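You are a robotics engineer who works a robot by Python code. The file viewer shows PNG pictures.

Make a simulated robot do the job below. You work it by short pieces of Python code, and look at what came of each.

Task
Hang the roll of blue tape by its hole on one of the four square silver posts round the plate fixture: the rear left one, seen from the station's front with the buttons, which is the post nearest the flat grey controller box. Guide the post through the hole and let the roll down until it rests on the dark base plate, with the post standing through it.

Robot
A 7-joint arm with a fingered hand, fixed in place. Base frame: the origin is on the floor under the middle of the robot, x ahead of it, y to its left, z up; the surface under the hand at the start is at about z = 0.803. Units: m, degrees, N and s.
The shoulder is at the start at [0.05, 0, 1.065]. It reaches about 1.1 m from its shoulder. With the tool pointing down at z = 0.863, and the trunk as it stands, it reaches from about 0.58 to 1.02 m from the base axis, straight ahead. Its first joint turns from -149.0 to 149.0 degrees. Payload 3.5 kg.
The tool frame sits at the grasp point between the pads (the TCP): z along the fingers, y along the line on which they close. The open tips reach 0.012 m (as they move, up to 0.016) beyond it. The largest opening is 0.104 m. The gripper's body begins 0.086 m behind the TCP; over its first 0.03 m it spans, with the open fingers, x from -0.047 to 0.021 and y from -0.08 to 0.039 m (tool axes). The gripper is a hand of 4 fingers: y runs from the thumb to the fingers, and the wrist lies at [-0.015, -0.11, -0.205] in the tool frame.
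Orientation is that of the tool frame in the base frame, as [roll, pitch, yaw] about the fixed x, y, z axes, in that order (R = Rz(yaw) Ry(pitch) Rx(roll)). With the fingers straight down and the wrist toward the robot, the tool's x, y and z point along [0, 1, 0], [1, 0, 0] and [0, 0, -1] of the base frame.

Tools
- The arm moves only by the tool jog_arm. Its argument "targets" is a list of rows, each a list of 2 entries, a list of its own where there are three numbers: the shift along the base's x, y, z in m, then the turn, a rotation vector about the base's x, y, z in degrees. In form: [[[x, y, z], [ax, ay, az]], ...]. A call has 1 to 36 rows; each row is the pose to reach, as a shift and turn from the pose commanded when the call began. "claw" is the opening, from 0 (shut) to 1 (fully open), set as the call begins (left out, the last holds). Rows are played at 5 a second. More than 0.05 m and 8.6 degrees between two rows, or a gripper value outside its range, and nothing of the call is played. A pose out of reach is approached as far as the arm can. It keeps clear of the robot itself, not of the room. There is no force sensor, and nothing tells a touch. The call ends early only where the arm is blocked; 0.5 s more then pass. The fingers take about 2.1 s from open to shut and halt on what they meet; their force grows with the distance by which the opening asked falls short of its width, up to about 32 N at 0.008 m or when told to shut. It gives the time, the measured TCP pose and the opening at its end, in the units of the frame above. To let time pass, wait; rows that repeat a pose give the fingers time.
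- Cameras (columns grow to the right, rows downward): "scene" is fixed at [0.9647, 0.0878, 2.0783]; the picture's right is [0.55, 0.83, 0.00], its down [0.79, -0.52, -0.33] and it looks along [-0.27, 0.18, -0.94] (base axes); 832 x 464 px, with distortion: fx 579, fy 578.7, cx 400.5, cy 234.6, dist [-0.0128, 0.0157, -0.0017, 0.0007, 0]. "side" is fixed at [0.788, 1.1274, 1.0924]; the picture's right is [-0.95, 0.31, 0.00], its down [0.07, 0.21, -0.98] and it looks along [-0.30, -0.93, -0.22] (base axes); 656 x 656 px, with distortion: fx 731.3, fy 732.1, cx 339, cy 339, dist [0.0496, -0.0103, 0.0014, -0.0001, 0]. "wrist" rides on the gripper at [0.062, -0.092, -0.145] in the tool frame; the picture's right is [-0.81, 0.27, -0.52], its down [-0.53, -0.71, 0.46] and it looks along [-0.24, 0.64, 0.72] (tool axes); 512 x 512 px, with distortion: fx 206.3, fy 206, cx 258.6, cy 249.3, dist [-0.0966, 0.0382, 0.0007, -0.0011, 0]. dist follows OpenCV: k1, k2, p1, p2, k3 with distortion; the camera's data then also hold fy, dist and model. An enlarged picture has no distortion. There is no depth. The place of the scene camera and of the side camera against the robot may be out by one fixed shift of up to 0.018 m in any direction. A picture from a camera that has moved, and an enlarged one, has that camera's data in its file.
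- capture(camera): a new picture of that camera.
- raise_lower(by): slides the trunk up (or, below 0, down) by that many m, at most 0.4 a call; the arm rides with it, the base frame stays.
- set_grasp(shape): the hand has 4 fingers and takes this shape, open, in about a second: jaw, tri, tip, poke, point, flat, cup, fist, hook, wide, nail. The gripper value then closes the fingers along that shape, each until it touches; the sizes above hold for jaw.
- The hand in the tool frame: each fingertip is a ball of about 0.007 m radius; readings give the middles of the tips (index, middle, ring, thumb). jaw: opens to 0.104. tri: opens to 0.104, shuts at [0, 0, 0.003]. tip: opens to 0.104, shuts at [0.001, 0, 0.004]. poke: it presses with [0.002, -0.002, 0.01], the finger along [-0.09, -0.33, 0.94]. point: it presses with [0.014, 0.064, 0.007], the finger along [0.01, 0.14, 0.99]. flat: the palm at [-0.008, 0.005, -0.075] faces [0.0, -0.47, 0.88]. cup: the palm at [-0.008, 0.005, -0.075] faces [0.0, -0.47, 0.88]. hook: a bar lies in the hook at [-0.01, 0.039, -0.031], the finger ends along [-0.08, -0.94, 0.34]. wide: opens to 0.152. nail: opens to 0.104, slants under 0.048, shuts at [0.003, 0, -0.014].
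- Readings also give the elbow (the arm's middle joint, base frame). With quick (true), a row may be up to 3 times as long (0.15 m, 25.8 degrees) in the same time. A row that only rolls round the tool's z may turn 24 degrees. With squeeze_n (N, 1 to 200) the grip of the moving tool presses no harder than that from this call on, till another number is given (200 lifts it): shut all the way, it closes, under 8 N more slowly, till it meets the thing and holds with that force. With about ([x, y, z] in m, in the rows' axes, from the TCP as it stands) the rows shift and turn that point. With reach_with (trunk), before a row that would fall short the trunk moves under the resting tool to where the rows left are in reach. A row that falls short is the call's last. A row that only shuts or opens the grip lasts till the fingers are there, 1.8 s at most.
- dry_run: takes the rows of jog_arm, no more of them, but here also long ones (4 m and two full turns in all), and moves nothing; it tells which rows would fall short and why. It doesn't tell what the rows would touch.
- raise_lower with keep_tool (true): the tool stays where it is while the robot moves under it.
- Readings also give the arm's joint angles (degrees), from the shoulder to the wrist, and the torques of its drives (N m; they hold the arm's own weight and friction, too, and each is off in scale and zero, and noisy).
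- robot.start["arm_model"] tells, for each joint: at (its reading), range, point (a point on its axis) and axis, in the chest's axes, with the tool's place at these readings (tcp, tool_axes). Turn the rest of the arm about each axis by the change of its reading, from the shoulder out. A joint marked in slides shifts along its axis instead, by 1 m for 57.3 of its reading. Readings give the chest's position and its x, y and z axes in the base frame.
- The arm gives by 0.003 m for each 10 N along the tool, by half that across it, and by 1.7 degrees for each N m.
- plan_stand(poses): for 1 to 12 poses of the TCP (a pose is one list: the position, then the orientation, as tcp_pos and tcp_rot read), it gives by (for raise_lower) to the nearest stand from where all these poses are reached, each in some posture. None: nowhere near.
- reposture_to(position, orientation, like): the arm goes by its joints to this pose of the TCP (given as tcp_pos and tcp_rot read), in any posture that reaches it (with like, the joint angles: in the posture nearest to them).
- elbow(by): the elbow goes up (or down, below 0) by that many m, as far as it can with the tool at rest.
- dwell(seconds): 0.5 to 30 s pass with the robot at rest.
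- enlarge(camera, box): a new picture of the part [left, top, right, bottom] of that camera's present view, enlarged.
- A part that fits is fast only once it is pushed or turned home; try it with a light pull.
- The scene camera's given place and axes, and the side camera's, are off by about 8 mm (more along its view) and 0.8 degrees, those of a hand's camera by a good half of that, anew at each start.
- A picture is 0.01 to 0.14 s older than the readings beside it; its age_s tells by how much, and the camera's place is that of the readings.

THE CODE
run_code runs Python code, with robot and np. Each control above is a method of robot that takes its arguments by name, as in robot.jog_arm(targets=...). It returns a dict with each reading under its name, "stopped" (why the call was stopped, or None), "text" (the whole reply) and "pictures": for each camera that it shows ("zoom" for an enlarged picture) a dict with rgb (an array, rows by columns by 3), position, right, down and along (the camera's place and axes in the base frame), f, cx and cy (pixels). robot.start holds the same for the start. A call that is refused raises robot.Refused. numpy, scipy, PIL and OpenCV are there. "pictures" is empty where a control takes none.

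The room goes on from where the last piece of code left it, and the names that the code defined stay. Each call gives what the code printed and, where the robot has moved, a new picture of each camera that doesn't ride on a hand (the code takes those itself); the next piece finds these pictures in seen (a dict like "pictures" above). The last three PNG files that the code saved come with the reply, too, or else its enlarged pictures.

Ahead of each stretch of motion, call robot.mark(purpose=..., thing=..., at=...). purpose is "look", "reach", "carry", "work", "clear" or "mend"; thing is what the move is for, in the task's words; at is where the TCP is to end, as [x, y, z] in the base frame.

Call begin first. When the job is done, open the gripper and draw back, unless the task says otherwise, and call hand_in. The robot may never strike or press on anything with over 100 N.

Request:
begin()

```text
The code runs in /workdir/runs/start0.
clock: 0.0
tcp_pos: [0.4689, 0.4321, 1.0631]
tcp_rot: [180.0, 0.1, 90.1]
grip_width: 0.1036
shape: jaw
fingertips: [[0.0056, 0.0576, 0.0028], [-0.0107, 0.0592, 0.0036], [-0.0275, 0.0591, -0.0002], [0.0, -0.0585, 0.0017]]
joint angles: [-53.4, 111.6, 3.7, 5.3, -28.9, -87.7, 48.3]
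joint torques: [-0.13, 15.57, 15.11, 9.36, -0.44, 0.56, 0.07]
elbow: [0.3045, 0.3431, 1.231]
trunk travel left (down, up): [-0.55, 0.16]
chest position: [-0.0015, 0.0006, 1.0636]
chest axes: [[1.0, 0.0004, 0.0006], [-0.0004, 1.0, -0.001], [-0.0007, 0.001, 1.0]]
at 0 s; pictures: scene, side
```

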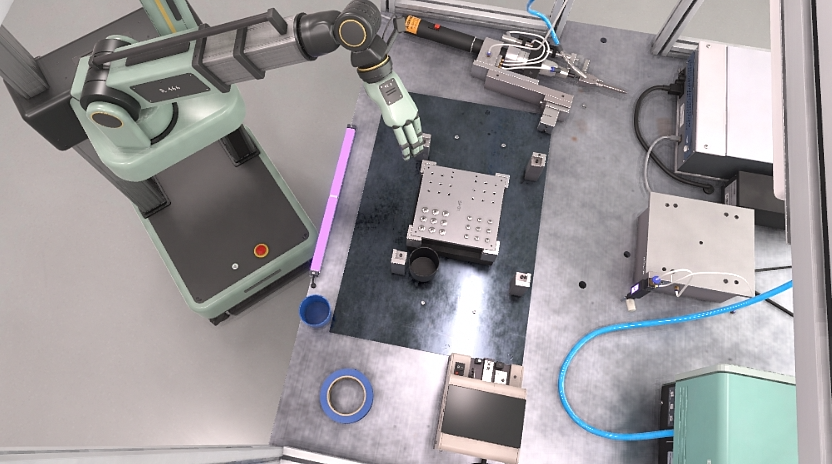

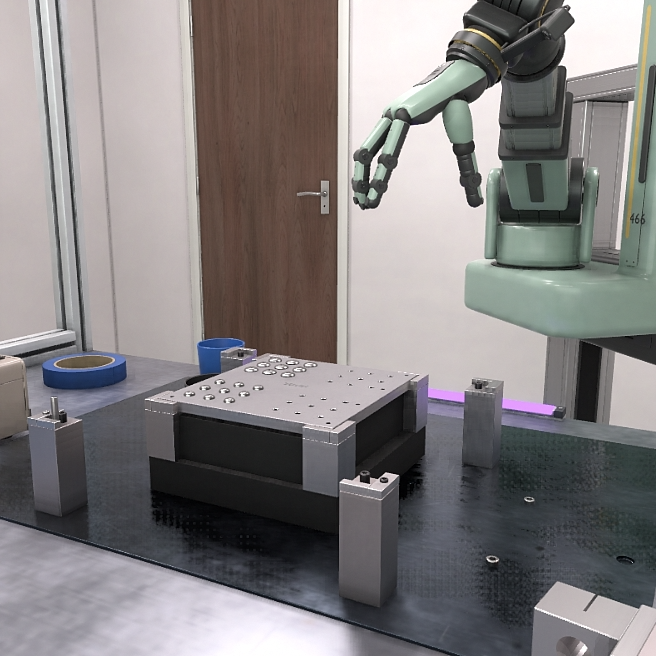

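```python
print(robot.start.keys())
for k,v in robot.start.items():
    if k not in('pictures',): print(k, v)
for k,p in robot.start['pictures'].items():
    print(k,{a:b for a,b in p.items() if a!='rgb'})
from PIL import Image
r=robot.enlarge(camera='scene',box=[280,80,600,400])
print({a:b for a,b in r['pictures']['zoom'].items() if a!='rgb'})
Image.fromarray(r['pictures']['zoom']['rgb']).save('a.png')
r=robot.capture(camera='wrist')
Image.fromarray(r['pictures']['wrist']['rgb']).save('w.png')
Image.fromarray(robot.start['pictures']['scene']['rgb']).resize((1664,928),Image.LANCZOS).save('b.png')
```

```text
dict_keys(['stopped', 'text', 'clock', 'tcp_pos', 'tcp_rot', 'grip_width', 'shape', 'fingertips', 'joint angles', 'joint torques', 'elbow', 'trunk travel left (down, up)', 'chest position', 'chest axes', 'pictures', 'arm_model'])
stopped None
text clock: 0.0
tcp_pos: [0.4689, 0.4321, 1.0631]
tcp_rot: [180.0, 0.1, 90.1]
grip_width: 0.1036
shape: jaw
fingertips: [[0.0056, 0.0576, 0.0028], [-0.0107, 0.0592, 0.0036], [-0.0275, 0.0591, -0.0002], [0.0, -0.0585, 0.0017]]
joint angles: [-53.4, 111.6, 3.7, 5.3, -28.9, -87.7, 48.3]
joint torques: [-0.13, 15.57, 15.11, 9.36, -0.44, 0.56, 0.07]
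elbow: [0.3045, 0.3431, 1.231]
trunk travel left (down, up): [-0.55, 0.16]
chest position: [-0.0015, 0.0006, 1.0636]
chest axes: [[1.0, 0.0004, 0.0006], [-0.0004, 1.0, -0.001], [-0.0007, 0.001, 1.0]]
clock 0.0
tcp_pos [0.4689, 0.4321, 1.0631]
tcp_rot [180.0, 0.1, 90.1]
grip_width 0.1036
shape jaw
fingertips [[0.0056, 0.0576, 0.0028], [-0.0107, 0.0592, 0.0036], [-0.0275, 0.0591, -0.0002], [0.0, -0.0585, 0.0017]]
joint angles [-53.4, 111.6, 3.7, 5.3, -28.9, -87.7, 48.3]
joint torques [-0.13, 15.57, 15.11, 9.36, -0.44, 0.56, 0.07]
elbow [0.3045, 0.3431, 1.231]
trunk travel left (down, up) [-0.55, 0.16]
chest position [-0.0015, 0.0006, 1.0636]
chest axes [[1.0, 0.0004, 0.0006], [-0.0004, 1.0, -0.001], [-0.0007, 0.001, 1.0]]
arm_model {'at': [-53.41, 111.55, 3.7, 5.27, -28.91, -87.67, 48.34], 'range': [[-147.0, 147.0], [38.0, 138.0], [0.0, 14.0], [0.0, 14.0], [-164.0, 164.0], [-115.0, 115.0], [-172.0, 172.0]], 'point': [[0.0506, -0.001, -0.1294], [0.0507, -0.0011, 0.0006], [0.2418, 0.2561, 0.1273], [0.3039, 0.3396, 0.1685], [0.3039, 0.3396, 0.1685], [0.3593, 0.4143, 0.2052], [0.3984, 0.4143, 0.1533]], 'axis': [[-0.0006, 0.001, -1.0], [0.8029, -0.5961, -0.0011], [0.5547, 0.7464, 0.3677], [0.5547, 0.7464, 0.3677], [0.5547, 0.7464, 0.3677], [0.5973, -0.6649, 0.4486], [0.6013, 0.0011, -0.799]], 'slides': [False, False, True, True, False, False, False], 'tcp': [0.4697, 0.4295, 0.0], 'tool_axes': [[-0.0005, 1.0, 0.0011], [1.0, 0.0005, -0.0006], [-0.0006, 0.0011, -1.0]]}
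scene {'position': array([0.9647, 0.0878, 2.0783]), 'right': array([0.5512, 0.8344, 0.    ]), 'down': array([ 0.788 , -0.5206, -0.3287]), 'along': array([-0.2742,  0.1811, -0.9444]), 'f': 579.0, 'cx': 400.5, 'cy': 234.6, 'fy': 578.7, 'dist': array([-0.0128,  0.0157, -0.0017,  0.0007,  0.    ]), 'model': 'radial', 'age_s': 0.044}
wrist {'position': array([0.3768, 0.4933, 1.2075]), 'right': array([ 0.2761, -0.8091,  0.5186]), 'down': array([-0.7124, -0.5346, -0.4548]), 'along': array([ 0.6452, -0.2439, -0.7241]), 'f': 206.3, 'cx': 258.6, 'cy': 249.3, 'fy': 206.0, 'dist': array([-0.0966,  0.0382,  0.0007, -0.0011,  0.    ]), 'model': 'radial', 'age_s': 0.015}
side {'position': array([0.788 , 1.1274, 1.0924]), 'right': array([-0.9523,  0.3051,  0.    ]), 'down': array([ 0.0663,  0.2069, -0.9761]), 'along': array([-0.2978, -0.9296, -0.2173]), 'f': 731.3, 'cx': 339.0, 'cy': 339.0, 'fy': 732.1, 'dist': array([ 0.0496, -0.0103,  0.0014, -0.0001,  0.    ]), 'model': 'radial', 'age_s': 0.038}
{'position': array([0.9647, 0.0878, 2.0783]), 'right': array([0.5512, 0.8344, 0.    ]), 'down': array([ 0.788 , -0.5206, -0.3287]), 'along': array([-0.2742,  0.1811, -0.9444]), 'f': 831.8, 'cx': 359.1, 'cy': 222.1, 'age_s': 0.044}
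at 0 s; pictures: a.png, w.png, b.png
```

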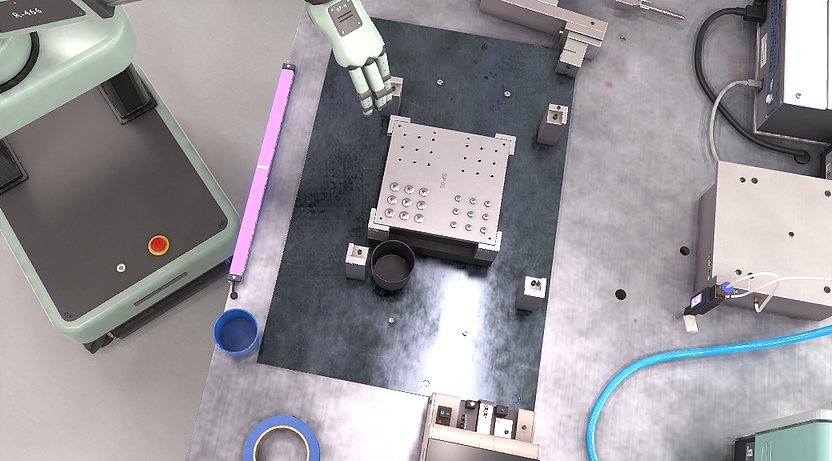

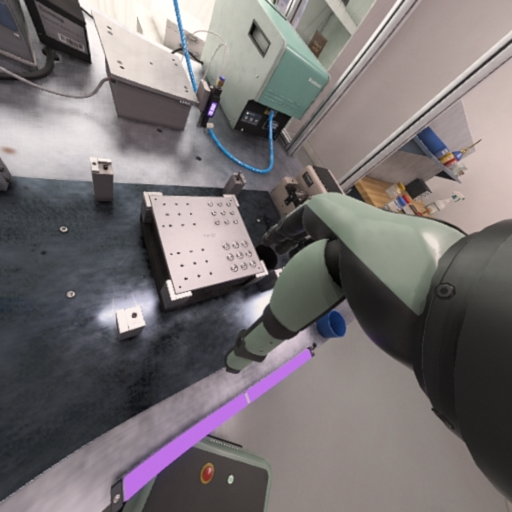

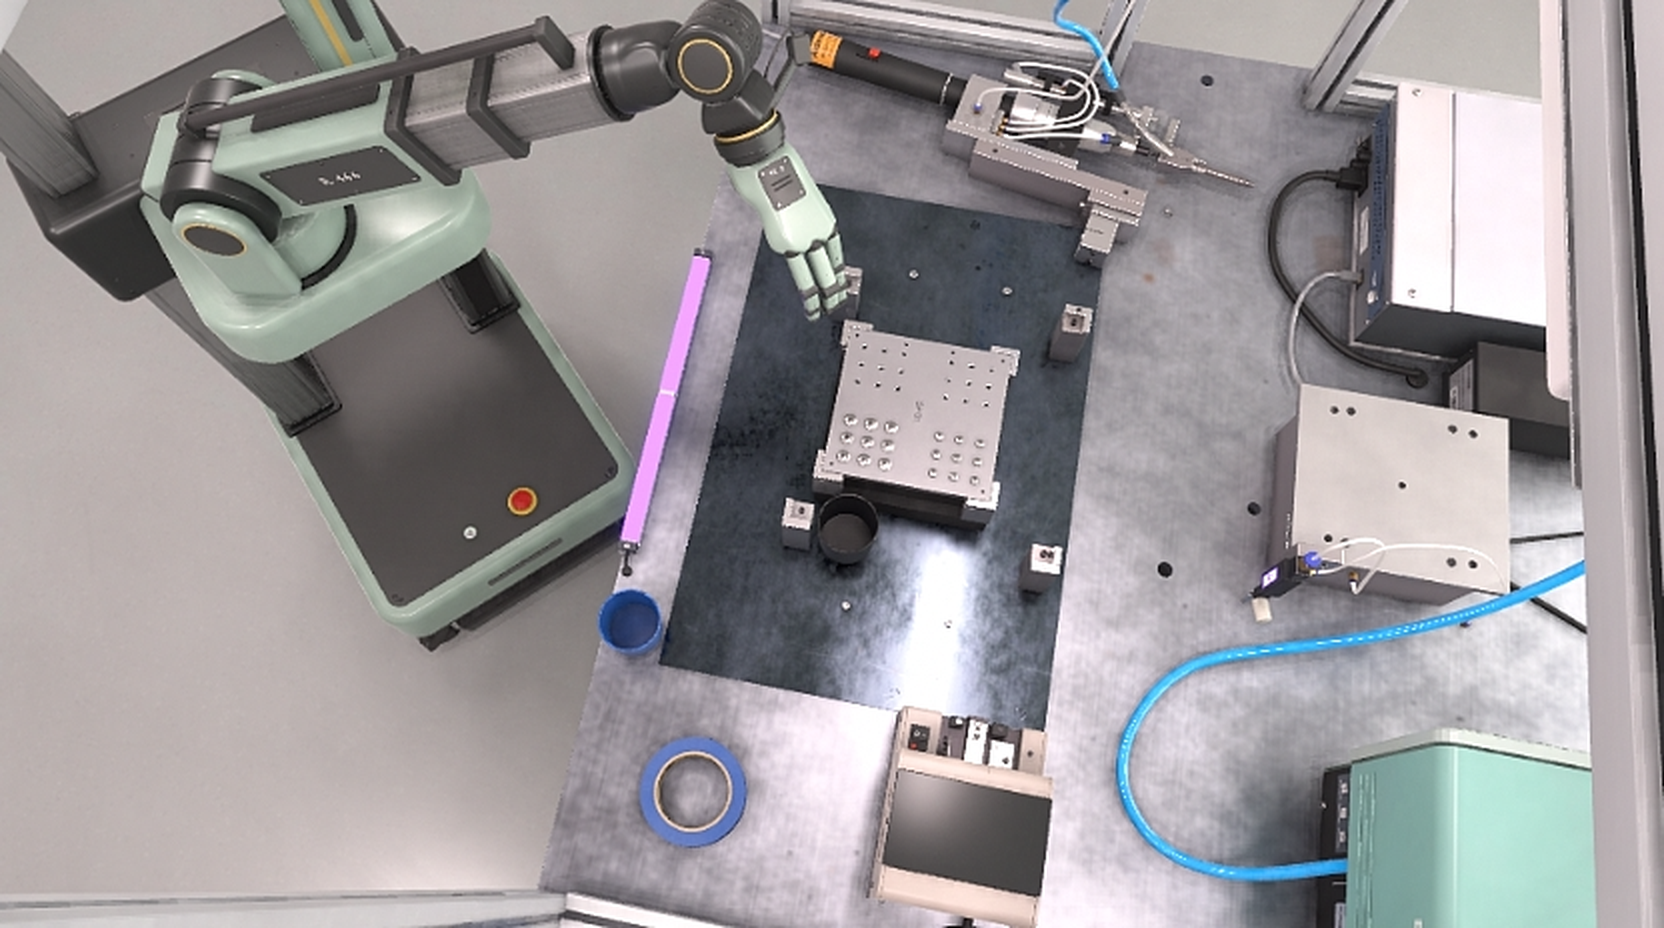

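```python
import cv2
def zoom(cam,box,name):
    r=robot.enlarge(camera=cam,box=box); p=r['pictures']['zoom']
    Image.fromarray(p['rgb']).save(name); print(name,p['rgb'].shape,{a:b for a,b in p.items() if a!='rgb'})
    return p
zt=zoom('scene',[295,345,400,445],'a.png')
zp=zoom('scene',[490,125,590,205],'b.png')
zs=zoom('side',[20,320,160,460],'c.png')
```

```text
a.png (461, 832, 3) {'position': array([0.9647, 0.0878, 2.0783]), 'right': array([0.5512, 0.8344, 0.    ]), 'down': array([ 0.788 , -0.5206, -0.3287]), 'along': array([-0.2742,  0.1811, -0.9444]), 'f': 2649.0, 'cx': 659.3, 'cy': -506.3, 'age_s': 0.044}
b.png (461, 832, 3) {'position': array([0.9647, 0.0878, 2.0783]), 'right': array([0.5512, 0.8344, 0.    ]), 'down': array([ 0.788 , -0.5206, -0.3287]), 'along': array([-0.2742,  0.1811, -0.9444]), 'f': 3333.4, 'cx': -387.4, 'cy': 630.6, 'age_s': 0.044}
c.png (656, 656, 3) {'position': array([0.788 , 1.1274, 1.0924]), 'right': array([-0.9523,  0.3051,  0.    ]), 'down': array([ 0.0663,  0.2069, -0.9761]), 'along': array([-0.2978, -0.9296, -0.2173]), 'f': 3446.6, 'cx': 1492.7, 'cy': 89.5, 'age_s': 0.038}
at 0 s; pictures: a.png, b.png, c.png
```

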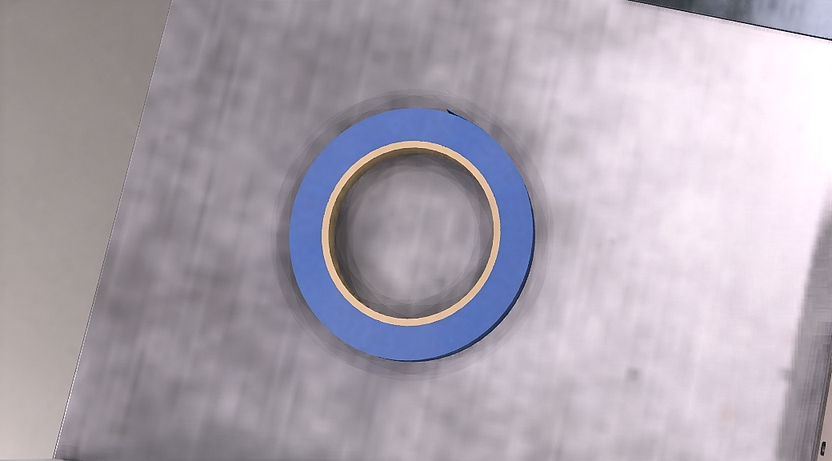

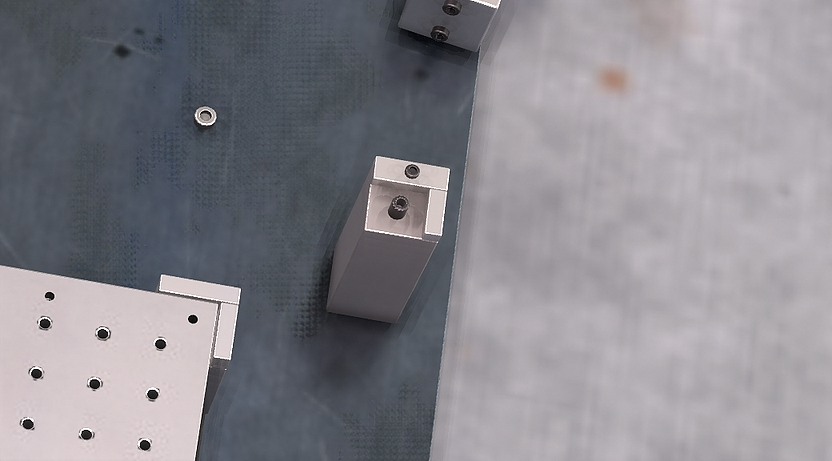

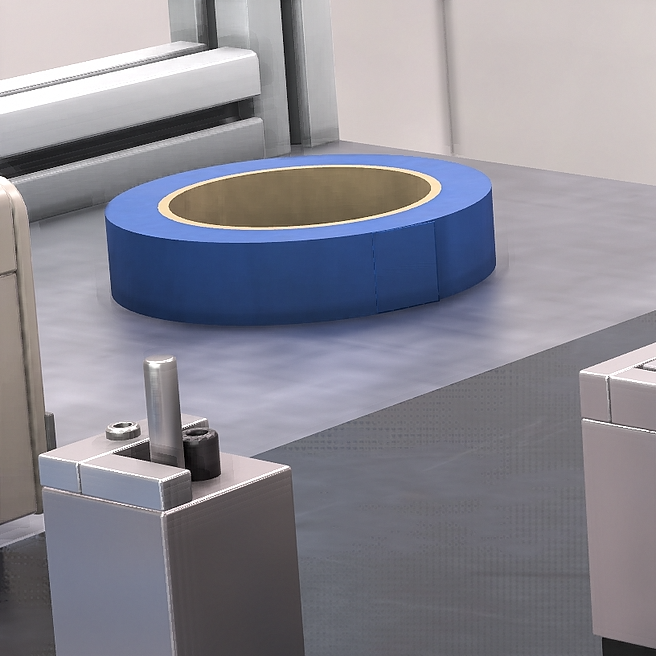

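```python
zs2=zoom('side',[290,450,450,620],'a.png')
zw=zoom('wrist',[60,130,160,230],'b.png')
zs3=zoom('side',[440,360,560,480],'c.png')
```

```text
a.png (656, 656, 3) {'position': array([0.788 , 1.1274, 1.0924]), 'right': array([-0.9523,  0.3051,  0.    ]), 'down': array([ 0.0663,  0.2069, -0.9761]), 'along': array([-0.2978, -0.9296, -0.2173]), 'f': 2860.2, 'cx': 207.1, 'cy': -432.5, 'age_s': 0.038}
b.png (512, 512, 3) {'position': array([0.3768, 0.4933, 1.2075]), 'right': array([ 0.2761, -0.8091,  0.5186]), 'down': array([-0.7124, -0.5346, -0.4548]), 'along': array([ 0.6452, -0.2439, -0.7241]), 'f': 958.4, 'cx': 979.3, 'cy': 597.0, 'age_s': 0.015}
c.png (656, 656, 3) {'position': array([0.788 , 1.1274, 1.0924]), 'right': array([-0.9523,  0.3051,  0.    ]), 'down': array([ 0.0663,  0.2069, -0.9761]), 'along': array([-0.2978, -0.9296, -0.2173]), 'f': 4013.4, 'cx': -552.1, 'cy': -114.3, 'age_s': 0.038}
at 0 s; pictures: a.png, b.png, c.png
```

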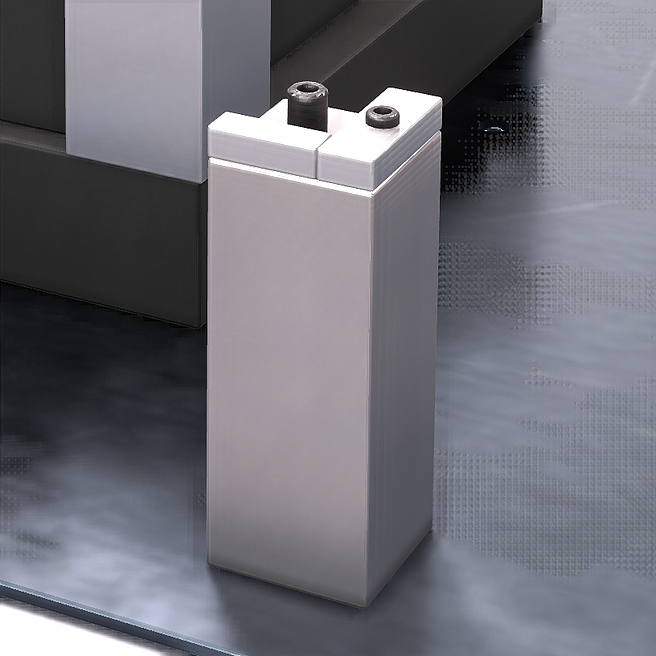

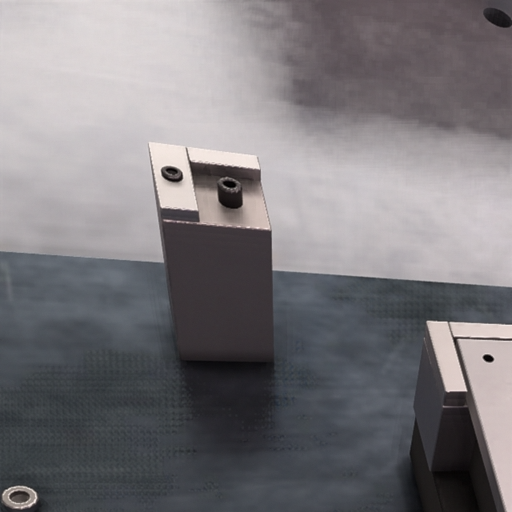

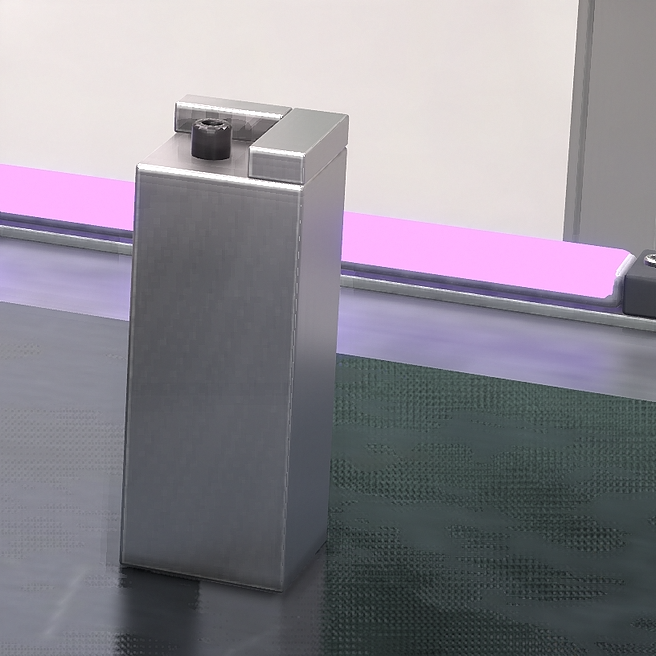

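```python
def ray(p,uv):
    u,v=uv
    if 'dist' in p:
        K=np.array([[p['f'],0,p['cx']],[0,p['fy'],p['cy']],[0,0,1]])
        x,y=cv2.undistortPointsIter(np.array([[[u,v]]],float),K,np.array(p['dist']),None,None,(3,100,1e-9))[0,0]
    else:
        x=(u-p['cx'])/p['f']; y=(v-p['cy'])/p['f']
    d=np.array(p['along'])+x*np.array(p['right'])+y*np.array(p['down'])
    return np.array(p['position']),d/np.linalg.norm(d)
def onz(p,uv,z):
    o,d=ray(p,uv); return o+d*(z-o[2])/d[2]
def tri(obs):
    A=np.zeros((3,3));b=np.zeros(3);rs=[ray(*o) for o in obs]
    for o,d in rs:
        M=np.eye(3)-np.outer(d,d);A+=M;b+=M@o
    X=np.linalg.solve(A,b)
    return X.round(4),[round(float(np.linalg.norm(np.cross(X-o,d))),4) for o,d in rs]
def proj(p,X):
    X=np.atleast_2d(X)-np.array(p['position'])
    c=np.stack([X@p['right'],X@p['down'],X@p['along']],1)
    if 'dist' in p:
        K=np.array([[p['f'],0,p['cx']],[0,p['fy'],p['cy']],[0,0,1]])
        return cv2.projectPoints(c,np.zeros(3),np.zeros(3),K,np.array(p['dist']))[0][:,0]
    return np.stack([c[:,0]/c[:,2]*p['f']+p['cx'],c[:,1]/c[:,2]*p['f']+p['cy']],1)
pts={'tall screw':[(zp,(400,203)),(zs2,(307,89)),(zw,(229,184))],
'low screw':[(zp,(412,170)),(zs2,(382,110)),(zw,(171,172))],
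'outer top corner':[(zp,(449,168)),(zs2,(373,160)),(zw,(149,142))]}
for k,o in pts.items():
    print(k,tri(o),tri(o[:2]),tri([o[0],o[2]]),tri(o[1:]))
for z in (0.803,):
    print('base scene',onz(zp,(328,311),z),onz(zp,(396,323),z))
    print('base side',onz(zs2,(208,563),z),onz(zs2,(366,607),z),onz(zs2,(433,529),z))
    print('base wrist',onz(zw,(181,360),z),onz(zw,(273,362),z))
print('tape',tri([(zt,(411,233)),(zs,(300,197))]))
for z in (0.82,0.825,0.83):
    print(z,[onz(zt,uv,z).round(4) for uv in [(290,234),(533,234),(411,107),(411,359),(328,234),(494,234)]])
```

```text
tall screw (array([0.631 , 0.689 , 0.8903]), [0.0165, 0.0055, 0.0147]) (array([0.6332, 0.6775, 0.8885]), [0.0082, 0.0082]) (array([0.6344, 0.6962, 0.8764]), [0.0142, 0.0142]) (array([0.6274, 0.6982, 0.8969]), [0.0054, 0.0054])
low screw (array([0.6218, 0.7016, 0.8905]), [0.0165, 0.0053, 0.0147]) (array([0.6242, 0.6906, 0.8886]), [0.0084, 0.0084]) (array([0.6251, 0.7092, 0.8766]), [0.0142, 0.0142]) (array([0.6182, 0.7104, 0.8971]), [0.0055, 0.0055])
outer top corner (array([0.6288, 0.7153, 0.8885]), [0.0163, 0.0051, 0.0144]) (array([0.6311, 0.7046, 0.8862]), [0.0082, 0.0082]) (array([0.632 , 0.7226, 0.8756]), [0.0141, 0.0141]) (array([0.6252, 0.724 , 0.895 ]), [0.0052, 0.0052])
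base scene [0.64135636 0.66069492 0.803     ] [0.66142063 0.68108667 0.803     ]
base side [0.6451149  0.68190097 0.803     ] [0.62276819 0.70373162 0.803     ] [0.60190876 0.68385337 0.803     ]
base wrist [0.60602254 0.7112242  0.803     ] [0.62744767 0.68988644 0.803     ]
tape (array([0.8304, 0.0363, 0.8289]), [0.0065, 0.0065])
0.82 [array([ 0.8058, -0.0102,  0.82  ]), array([0.8672, 0.0827, 0.82  ]), array([0.7879, 0.066 , 0.82  ]), array([0.8828, 0.0074, 0.82  ]), array([0.8154, 0.0043, 0.82  ]), array([0.8574, 0.0678, 0.82  ])]
0.825 [array([ 0.8065, -0.0098,  0.825 ]), array([0.8676, 0.0828, 0.825 ]), array([0.7886, 0.0661, 0.825 ]), array([0.8831, 0.0078, 0.825 ]), array([0.816 , 0.0047, 0.825 ]), array([0.8578, 0.0679, 0.825 ])]
0.83 [array([ 0.8071, -0.0094,  0.83  ]), array([0.868 , 0.0828, 0.83  ]), array([0.7893, 0.0662, 0.83  ]), array([0.8834, 0.0081, 0.83  ]), array([0.8166, 0.005 , 0.83  ]), array([0.8582, 0.068 , 0.83  ])]
at 0 s; pictures: none, as the robot has not moved
```

```python
from scipy.spatial.transform import Rotation as Rot
from PIL import ImageDraw
def Rof(s): return Rot.from_euler('xyz',s['tcp_rot'],degrees=True).as_matrix()
def tips(s): return np.array(s['tcp_pos'])+np.array(s['fingertips'])@Rof(s).T
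s0=robot.start
def draw(p,X,name,col=(255,0,0),r=3):
    im=Image.fromarray(p['rgb']).copy();d=ImageDraw.Draw(im)
    for u,v in proj(p,X): d.ellipse([u-r,v-r,u+r,v+r],outline=col)
    im.save(name)
hs=zoom('side',[335,40,525,230],'a.png'); draw(hs,tips(s0),'a.png'); print(proj(hs,tips(s0)))
hc=zoom('scene',[350,80,470,175],'b.png'); draw(hc,tips(s0),'b.png'); print(proj(hc,tips(s0)))
hw=zoom('wrist',[200,190,400,390],'c.png'); draw(hw,tips(s0),'c.png'); print(proj(hw,tips(s0)))
```

```text
a.png (656, 656, 3) {'position': array([0.788 , 1.1274, 1.0924]), 'right': array([-0.9523,  0.3051,  0.    ]), 'down': array([ 0.0663,  0.2069, -0.9761]), 'along': array([-0.2978, -0.9296, -0.2173]), 'f': 2534.4, 'cx': 13.7, 'cy': 1030.3, 'age_s': 0.038}
[[148.59661438 581.05273525]
 [123.57573697 581.4576574 ]
 [104.46231153 566.04102921]
 [501.69030267 571.32430139]]
b.png (461, 832, 3) {'position': array([0.9647, 0.0878, 2.0783]), 'right': array([0.5512, 0.8344, 0.    ]), 'down': array([ 0.788 , -0.5206, -0.3287]), 'along': array([-0.2742,  0.1811, -0.9444]), 'f': 2807.0, 'cx': 370.1, 'cy': 749.7, 'age_s': 0.044}
[[493.89555234 276.78610815]
 [462.97162449 300.30825302]
 [428.78310349 316.04209189]
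 [326.28976895  76.5045227 ]]
c.png (512, 512, 3) {'position': array([0.3768, 0.4933, 1.2075]), 'right': array([ 0.2761, -0.8091,  0.5186]), 'down': array([-0.7124, -0.5346, -0.4548]), 'along': array([ 0.6452, -0.2439, -0.7241]), 'f': 497.9, 'cx': 147.7, 'cy': 150.5, 'age_s': 0.015}
[[170.43405096 127.48894118]
 [199.51035174 145.77039929]
 [233.85302171 162.02465639]
 [ 88.65856549 413.68624088]]
at 0 s; pictures: a.png, b.png, c.png
```

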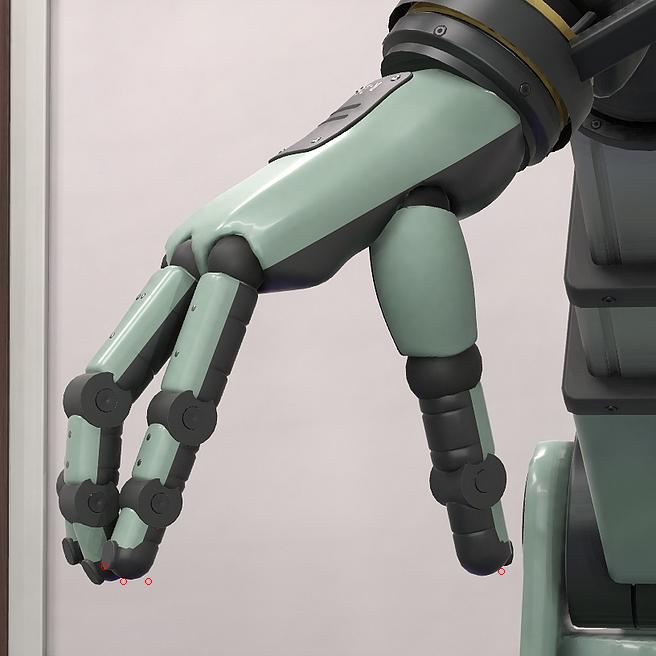

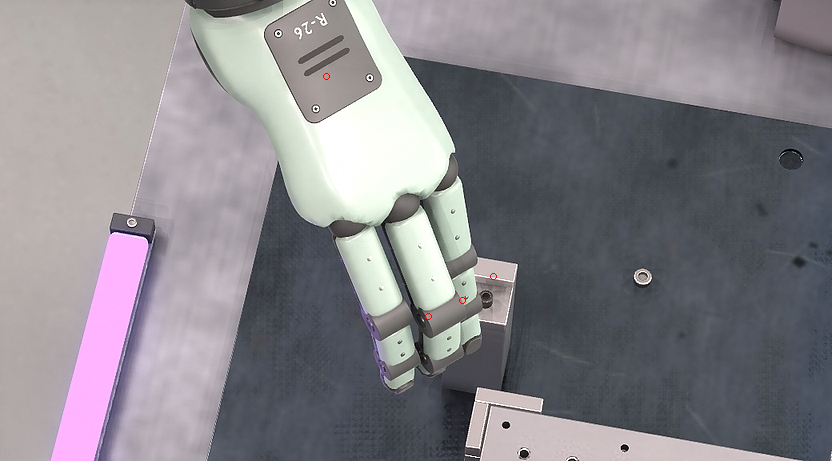

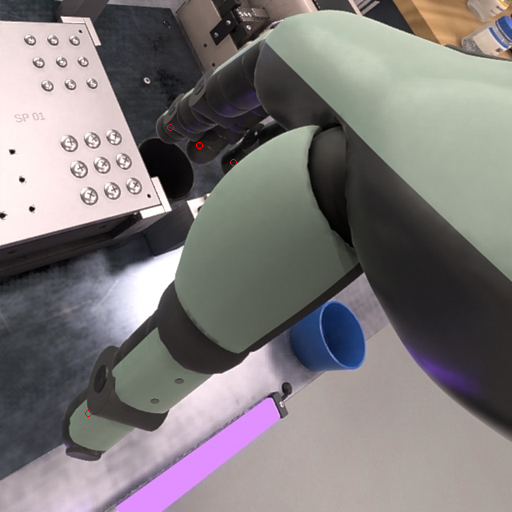

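```python
A1=zoom('scene',[380,120,560,220],'a.png')
A2=zoom('scene',[380,220,560,320],'b.png')
A3=zoom('side',[130,300,440,610],'c.png')
```

```text
a.png (461, 832, 3) {'position': array([0.9647, 0.0878, 2.0783]), 'right': array([0.5512, 0.8344, 0.    ]), 'down': array([ 0.788 , -0.5206, -0.3287]), 'along': array([-0.2742,  0.1811, -0.9444]), 'f': 2664.5, 'cx': 95.9, 'cy': 527.5, 'age_s': 0.044}
b.png (461, 832, 3) {'position': array([0.9647, 0.0878, 2.0783]), 'right': array([0.5512, 0.8344, 0.    ]), 'down': array([ 0.788 , -0.5206, -0.3287]), 'along': array([-0.2742,  0.1811, -0.9444]), 'f': 2662.2, 'cx': 96.0, 'cy': 67.0, 'age_s': 0.044}
c.png (656, 656, 3) {'position': array([0.788 , 1.1274, 1.0924]), 'right': array([-0.9523,  0.3051,  0.    ]), 'down': array([ 0.0663,  0.2069, -0.9761]), 'along': array([-0.2978, -0.9296, -0.2173]), 'f': 1552.6, 'cx': 441.7, 'cy': 84.3, 'age_s': 0.038}
at 0 s; pictures: a.png, b.png, c.png
```

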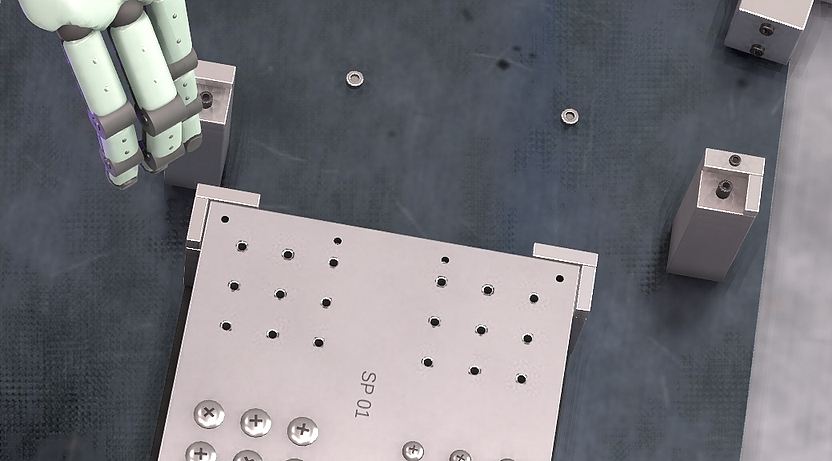

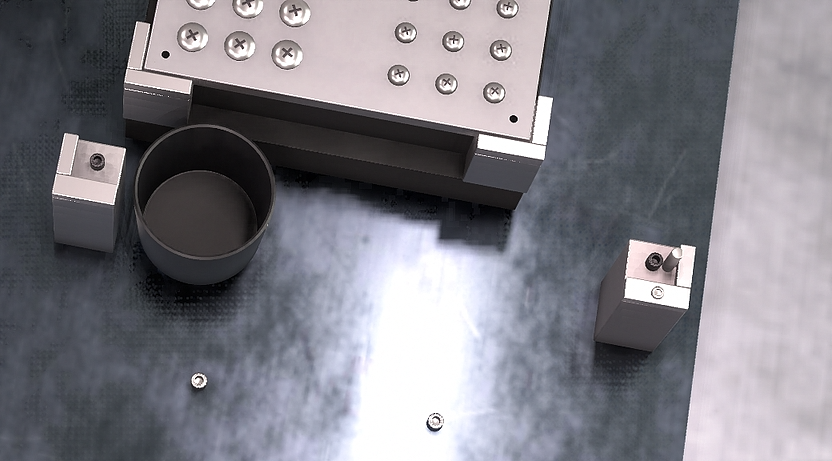

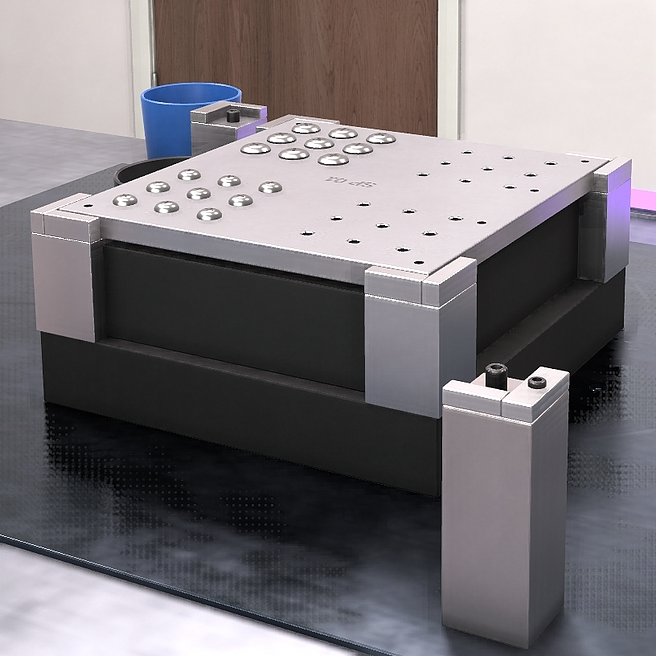

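```python
W1=zoom('wrist',[40,210,180,350],'a.png')
W2=zoom('wrist',[135,160,285,310],'b.png')
A4=zoom('side',[440,370,656,586],'c.png')
```

```text
a.png (512, 512, 3) {'position': array([0.3768, 0.4933, 1.2075]), 'right': array([ 0.2761, -0.8091,  0.5186]), 'down': array([-0.7124, -0.5346, -0.4548]), 'along': array([ 0.6452, -0.2439, -0.7241]), 'f': 694.0, 'cx': 780.2, 'cy': 147.3, 'age_s': 0.015}
b.png (512, 512, 3) {'position': array([0.3768, 0.4933, 1.2075]), 'right': array([ 0.2761, -0.8091,  0.5186]), 'down': array([-0.7124, -0.5346, -0.4548]), 'along': array([ 0.6452, -0.2439, -0.7241]), 'f': 674.8, 'cx': 422.9, 'cy': 306.0, 'age_s': 0.015}
c.png (656, 656, 3) {'position': array([0.788 , 1.1274, 1.0924]), 'right': array([-0.9523,  0.3051,  0.    ]), 'down': array([ 0.0663,  0.2069, -0.9761]), 'along': array([-0.2978, -0.9296, -0.2173]), 'f': 2239.0, 'cx': -306.6, 'cy': -93.6, 'age_s': 0.038}
at 0 s; pictures: a.png, b.png, c.png
```

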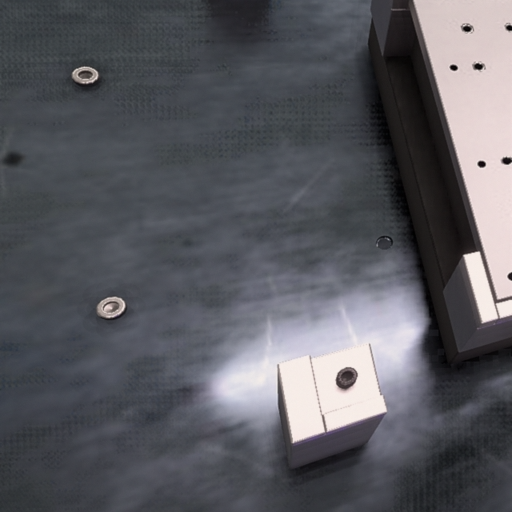

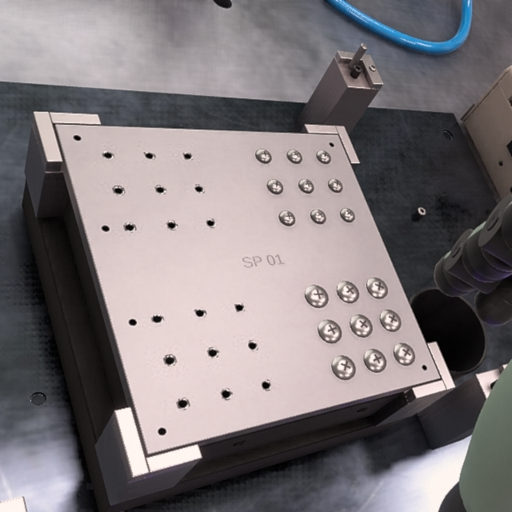

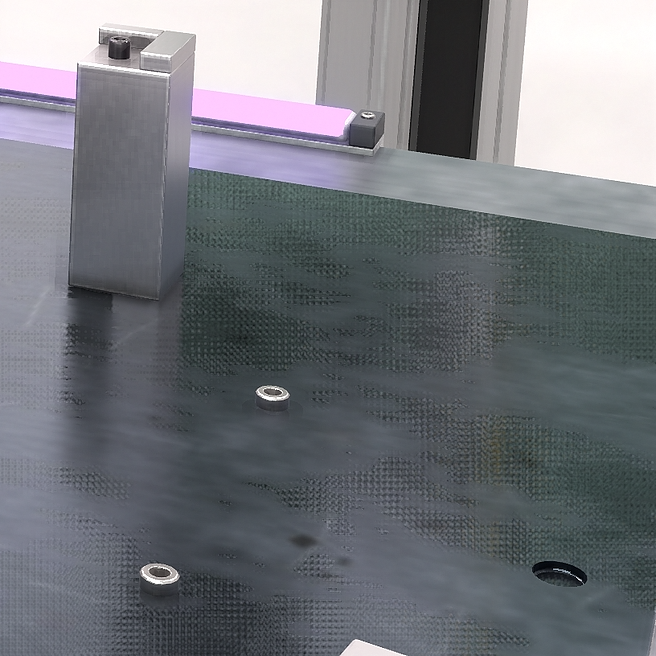

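```python
from scipy.optimize import least_squares
def camid(p):
    o=np.array(p['position'])
    if np.allclose(o,[0.9647,0.0878,2.0783],atol=1e-3): return 0
    if np.allclose(o,[0.788,1.1274,1.0924],atol=1e-3): return 1
    return 2
def corr(p,C):
    c=C[camid(p)]; q=dict(p)
    B=np.stack([p['right'],p['down'],p['along']],1).astype(float)
    U,_,Vt=np.linalg.svd(B);B=U@Vt
    q['position']=np.array(p['position'])+B@c[:3]
    B2=B@Rot.from_rotvec(c[3:6]).as_matrix()
    q['right'],q['down'],q['along']=B2.T
    return q
P={'tall':[(zp,(400,203)),(zs2,(307,89)),(zw,(229,184))],
'low':[(zp,(412,170)),(zs2,(382,110)),(zw,(171,172))],
'otc':[(zp,(449,168)),(zs2,(373,160)),(zw,(149,142))],
'w1':[(A1,(569.5,116)),(A4,(160,572)),(W1,(85.5,74.5))],
'w2':[(A1,(354.5,78)),(A4,(272.5,393)),(W1,(111,307))],
'FLtall':[(A1,(206.5,97)),(A4,(119.5,39.5)),(W1,(346.5,377.5))],
'hRL':[(A1,(559.5,278.5)),(A3,(419,262.5)),(W2,(77,138))],
'hFL':[(A1,(225,219)),(A3,(584.5,161)),(W2,(162.5,431.5))],
'hRR':[(A2,(513.5,118.5)),(A3,(89,206)),(W2,(331.5,144.5))],
'hFR':[(A2,(165,54.5)),(W2,(423.5,367.5))],
'h1':[(A1,(445,259.5)),(A3,(481.5,222.5)),(W2,(105.5,228.5))],
'h2':[(A1,(337.5,241)),(A3,(534.5,190.5)),(W2,(132.5,322))],
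'FRtall':[(A2,(97.5,161)),(A3,(233,110))],
'RRpin':[(A2,(676.5,253.5)),(zs,(160,359)),(W2,(363.5,46))],
'RRlow':[(A2,(657.5,292)),(zs,(123,427)),(W2,(373,68))],
'barL':[(hc,(131.5,222.5)),(A4,(367.5,115))],
'tape':[(zt,(411,233)),(zs,(300,197))],
'w3':[(A2,(435,421.5)),(W2,(422,211))],
'pb1':[(zp,(396,323)),(zs2,(208,563)),],
'pb2':[(zs2,(433,529)),(zw,(181,360))],
'pb3':[(zp,(328,311)),(zw,(273,362))],
}
T0=tips(s0)
KN=[(hs,(483,551),T0[3],3),(hs,(133,555),T0[0],3),
    (hc,(430,357),T0[1],8),(hc,(398,375),T0[2],8),
    (hw,(172,128),T0[0],4),(hw,(202,147),T0[1],4),(hw,(88,425),T0[3],10)]
def fit(P,KN,verbose=True):
    names=list(P); X0=np.array([tri(P[n])[0] for n in names])
    def res(x):
        C=x[:18].reshape(3,6); X=x[18:].reshape(-1,3); r=[]
        for n,Xi in zip(names,X):
            for p,uv in P[n]: r+=list((proj(corr(p,C),Xi)[0]-uv)/(1.0 if camid(p)==2 else 1.3))
        for p,uv,Xk,s in KN: r+=list((proj(corr(p,C),Xk)[0]-uv)/s)
        for i,(sp,sr) in enumerate([(0.011,0.6),(0.011,0.6),(0.003,0.35)]):
            r+=list(C[i,:3]/sp)+list(C[i,3:]/np.radians(sr))
        ix={n:i for i,n in enumerate(names)}
        for grp in (['hRL','hFL','hRR','hFR','h1','h2'],['pb1','pb2','pb3'],['w1','w2','w3']):
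            z=np.array([X[ix[n],2] for n in grp]); r+=list((z-z.mean())/0.0007)
        return np.array(r)
    S=least_squares(res,np.r_[np.zeros(18),X0.ravel()],x_scale=0.01,loss='soft_l1',f_scale=2)
    C=S.x[:18].reshape(3,6);X=dict(zip(names,S.x[18:].reshape(-1,3)))
    sd=np.sqrt(np.diag(np.linalg.inv(S.jac.T@S.jac)))[18:].reshape(-1,3)
    if verbose:
        print('cost',S.cost); print(np.c_[C[:,:3]*1000,np.degrees(C[:,3:])].round(2))
        for n,s in zip(names,sd): print(n,X[n].round(4),(s*1000).round(1),[(proj(corr(p,C),X[n])[0]-uv).round(1).tolist() for p,uv in P[n]])
        for p,uv,Xk,s in KN: print('K',(proj(corr(p,C),Xk)[0]-uv).round(1))
    return C,X
C,X=fit(P,KN)
```

```text
cost 9.479755033362956
[[ 9.150e+00 -9.080e+00  1.020e+00  7.200e-01  1.600e-01  1.900e-01]
 [ 5.260e+00  1.059e+01 -7.680e+00  1.300e-01 -1.000e-02 -3.500e-01]
 [ 1.100e-01 -1.250e+00  2.350e+00 -1.500e-01 -7.000e-02  4.000e-02]]
tall [0.6278 0.7029 0.8897] [1.7 2.1 1.7] [[1.0, -0.1], [0.4, -0.1], [0.4, 0.2]]
low [0.6188 0.7157 0.8899] [1.7 2.1 1.7] [[0.2, 0.1], [0.8, 0.2], [0.8, -0.4]]
otc [0.6259 0.7295 0.8877] [1.8 2.2 1.7] [[0.0, 0.6], [-0.2, -0.2], [-0.5, 0.2]]
w1 [0.5256 0.6998 0.8092] [1.6 2.  2. ] [[0.4, -0.5], [-0.4, 0.1], [-0.1, 0.4]]
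w2 [0.4427 0.6171 0.8087] [1.3 1.6 1.9] [[0.4, -0.1], [0.2, -0.4], [0.1, 0.0]]
FLtall [0.4416 0.516  0.8868] [1.  1.2 1.4] [[-1.1, 0.0], [0.7, 0.2], [0.2, -0.6]]
hRL [0.623  0.6023 0.8911] [1.4 1.6 1.5] [[-0.0, 0.1], [-0.0, 0.1], [-0.1, 0.1]]
hFL [0.5053 0.4837 0.891 ] [0.9 1.2 1.4] [[-0.2, 0.5], [0.1, -0.2], [-0.2, -0.1]]
hRR [0.7356 0.4903 0.8908] [1.8 1.6 1.5] [[-0.2, -0.0], [-0.3, -0.4], [-0.3, 0.0]]
hFR [0.6176 0.3719 0.8905] [1.3 1.4 1.5] [[0.5, -0.6], [0.7, 0.1]]
h1 [0.5837 0.5614 0.8911] [1.2 1.4 1.4] [[-0.0, 0.6], [0.1, -0.0], [-0.2, 0.1]]
h2 [0.5459 0.5234 0.891 ] [1.  1.3 1.4] [[0.1, 0.1], [-0.1, -0.1], [-0.1, 0.1]]
FRtall [0.6429 0.316  0.8864] [1.5 1.7 1.6] [[-0.2, -0.4], [-0.5, 0.2]]
RRpin [0.8319 0.5092 0.9045] [2.3 1.9 1.6] [[0.4, -0.6], [0.0, 0.2], [0.9, 0.1]]
RRlow [0.8401 0.4955 0.8885] [2.4 1.9 1.7] [[-0.3, 0.4], [0.2, 0.1], [-0.0, -0.6]]
barL [0.274  0.4138 0.8147] [1.7 1.7 1.9] [[0.0, 0.0], [0.0, -0.0]]
tape [0.8214 0.0597 0.8242] [2.9 3.1 2.3] [[-0.0, -0.1], [-0.0, 0.0]]
w3 [0.8236 0.3925 0.8094] [2.4 2.  2. ] [[0.3, 0.2], [-0.2, 0.6]]
pb1 [0.6472 0.7086 0.8057] [1.8 2.2 2.1] [[-0.5, -0.5], [-0.3, 0.3]]
pb2 [0.6051 0.7092 0.8053] [1.7 2.2 2.1] [[-0.8, -0.3], [-0.9, 0.4]]
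pb3 [0.6269 0.6882 0.8052] [1.7 2.1 2.1] [[-0.7, 0.1], [-0.1, -0.5]]
K [-0.1 -1.1]
K [-0.6  0.8]
K [1.4 0.8]
K [-0.8 -1.3]
K [-1.   0.8]
K [-1.5  0.2]
K [ 0.2 -4.2]
at 0 s; pictures: none, as the robot has not moved
```

```python
ztc,zsc=corr(zt,C),corr(zs,C)
# tape: top rim, core, bottom
for uv in [(290,234),(533,234),(411,107),(411,359),(328,234),(494,234),(411,147),(411,319)]:
    Q=onz(ztc,uv,X['tape'][2]); print(uv,Q.round(4),np.linalg.norm(Q[:2]-X['tape'][:2]).round(4))
th=np.linspace(0,2*np.pi,60)
def circ(c,r,z): return np.c_[c[0]+r*np.cos(th),c[1]+r*np.sin(th),np.full_like(th,z)]
tc=X['tape']
draw(zsc,np.r_[circ(tc,0.0575,tc[2]),circ(tc,0.0575,tc[2]-0.024),circ(tc,0.038,tc[2])],'a.png',r=1)
sc=corr(s0['pictures']['scene'],C); sd=corr(s0['pictures']['side'],C)
print('blue cup',tri([(sc,(315,310)),(sd,(221,343))]))
print('frame corner',onz(sc,(283,446),0.80),onz(sc,(420,462),0.80),'feeder',onz(sc,(437,450),0.80),onz(sc,(450,356),0.80))
print('mount block',onz(corr(zp,C),(399,27),0.805),onz(corr(zp,C),(477,51),0.805))
print('fixture corner',onz(corr(zs2,C),(203,327),0.805), onz(corr(zp,C),(240,288),0.894))
print('plate edge',onz(corr(zp,C),(430,460),0.805),onz(corr(zp,C),(476,80),0.805))
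# palm profile in tool frame, on planes x=const
hsc=corr(hs,C);R0=Rof(s0);p0=np.array(s0['tcp_pos'])
for uv in [(262,292),(290,291),(320,284),(345,262),(370,245),(372,270),(385,320),(402,355),(408,380),(250,330)]:
    o,d=ray(hsc,uv);o=R0.T@(o-p0);d=R0.T@d
    print(uv,[(o+d*(x-o[0])/d[0]).round(4) for x in (-0.02,0.0,0.012)])
zb=zoom('side',[500,540,656,656],'b.png')
zc=zoom('scene',[440,10,640,140],'c.png')
```

```text
(290, 234) [0.7911 0.0134 0.8242] 0.0554
(533, 234) [0.8528 0.106  0.8242] 0.0559
(411, 107) [0.7734 0.0896 0.8242] 0.0566
(411, 359) [0.8681 0.0307 0.8242] 0.0549
(328, 234) [0.8008 0.0279 0.8242] 0.038
(494, 234) [0.8429 0.0911 0.8242] 0.038
(411, 147) [0.7888 0.08   0.8242] 0.0384
(411, 319) [0.8535 0.0398 0.8242] 0.0377
blue cup (array([0.6335, 0.099 , 0.8484]), [0.0005, 0.0005])
frame corner [ 0.83200443 -0.10482621  0.8       ] [1.01568707 0.11517622 0.8       ] feeder [1.01600936 0.15772867 0.8       ] [0.87293094 0.29224178 0.8       ]
mount block [0.53625473 0.79818832 0.805     ] [0.56437697 0.819035   0.805     ]
fixture corner [0.62116758 0.62384361 0.805     ] [0.62334275 0.62481057 0.894     ]
plate edge [0.70435387 0.68186875 0.805     ] [0.57529773 0.80972306 0.805     ]
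(262, 292) [array([-0.02  ,  0.0082, -0.0735]), array([ 0.    ,  0.0168, -0.0721]), array([ 0.012 ,  0.0219, -0.0712])]
(290, 291) [array([-0.02  , -0.0008, -0.074 ]), array([ 0.    ,  0.008 , -0.0726]), array([ 0.012 ,  0.0132, -0.0717])]
(320, 284) [array([-0.02  , -0.0106, -0.0763]), array([ 0.    , -0.0015, -0.0748]), array([ 0.012 ,  0.0039, -0.0739])]
(345, 262) [array([-0.02  , -0.0185, -0.0829]), array([ 0.    , -0.0092, -0.0812]), array([ 0.012 , -0.0037, -0.0802])]
(370, 245) [array([-0.02  , -0.0266, -0.088 ]), array([ 0.    , -0.0171, -0.0862]), array([ 0.012 , -0.0114, -0.0851])]
(372, 270) [array([-0.02  , -0.0275, -0.0808]), array([ 0.    , -0.018 , -0.0792]), array([ 0.012 , -0.0123, -0.0782])]
(385, 320) [array([-0.02  , -0.0325, -0.0664]), array([ 0.    , -0.0228, -0.0652]), array([ 0.012 , -0.017 , -0.0644])]
(402, 355) [array([-0.02  , -0.0386, -0.0562]), array([ 0.    , -0.0288, -0.0553]), array([ 0.012 , -0.0229, -0.0547])]
(408, 380) [array([-0.02  , -0.0409, -0.0489]), array([ 0.    , -0.031 , -0.0481]), array([ 0.012 , -0.0251, -0.0477])]
(250, 330) [array([-0.02  ,  0.0118, -0.0625]), array([ 0.    ,  0.0202, -0.0614]), array([ 0.012 ,  0.0253, -0.0607])]
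b.png (656, 656, 3) {'position': array([0.788 , 1.1274, 1.0924]), 'right': array([-0.9523,  0.3051,  0.    ]), 'down': array([ 0.0663,  0.2069, -0.9761]), 'along': array([-0.2978, -0.9296, -0.2173]), 'f': 3116.0, 'cx': -678.0, 'cy': -760.0, 'age_s': 0.038}
c.png (461, 832, 3) {'position': array([0.9647, 0.0878, 2.0783]), 'right': array([0.5512, 0.8344, 0.    ]), 'down': array([ 0.788 , -0.5206, -0.3287]), 'along': array([-0.2742,  0.1811, -0.9444]), 'f': 2051.3, 'cx': -78.4, 'cy': 795.7, 'age_s': 0.044}
at 0 s; pictures: a.png, b.png, c.png
```

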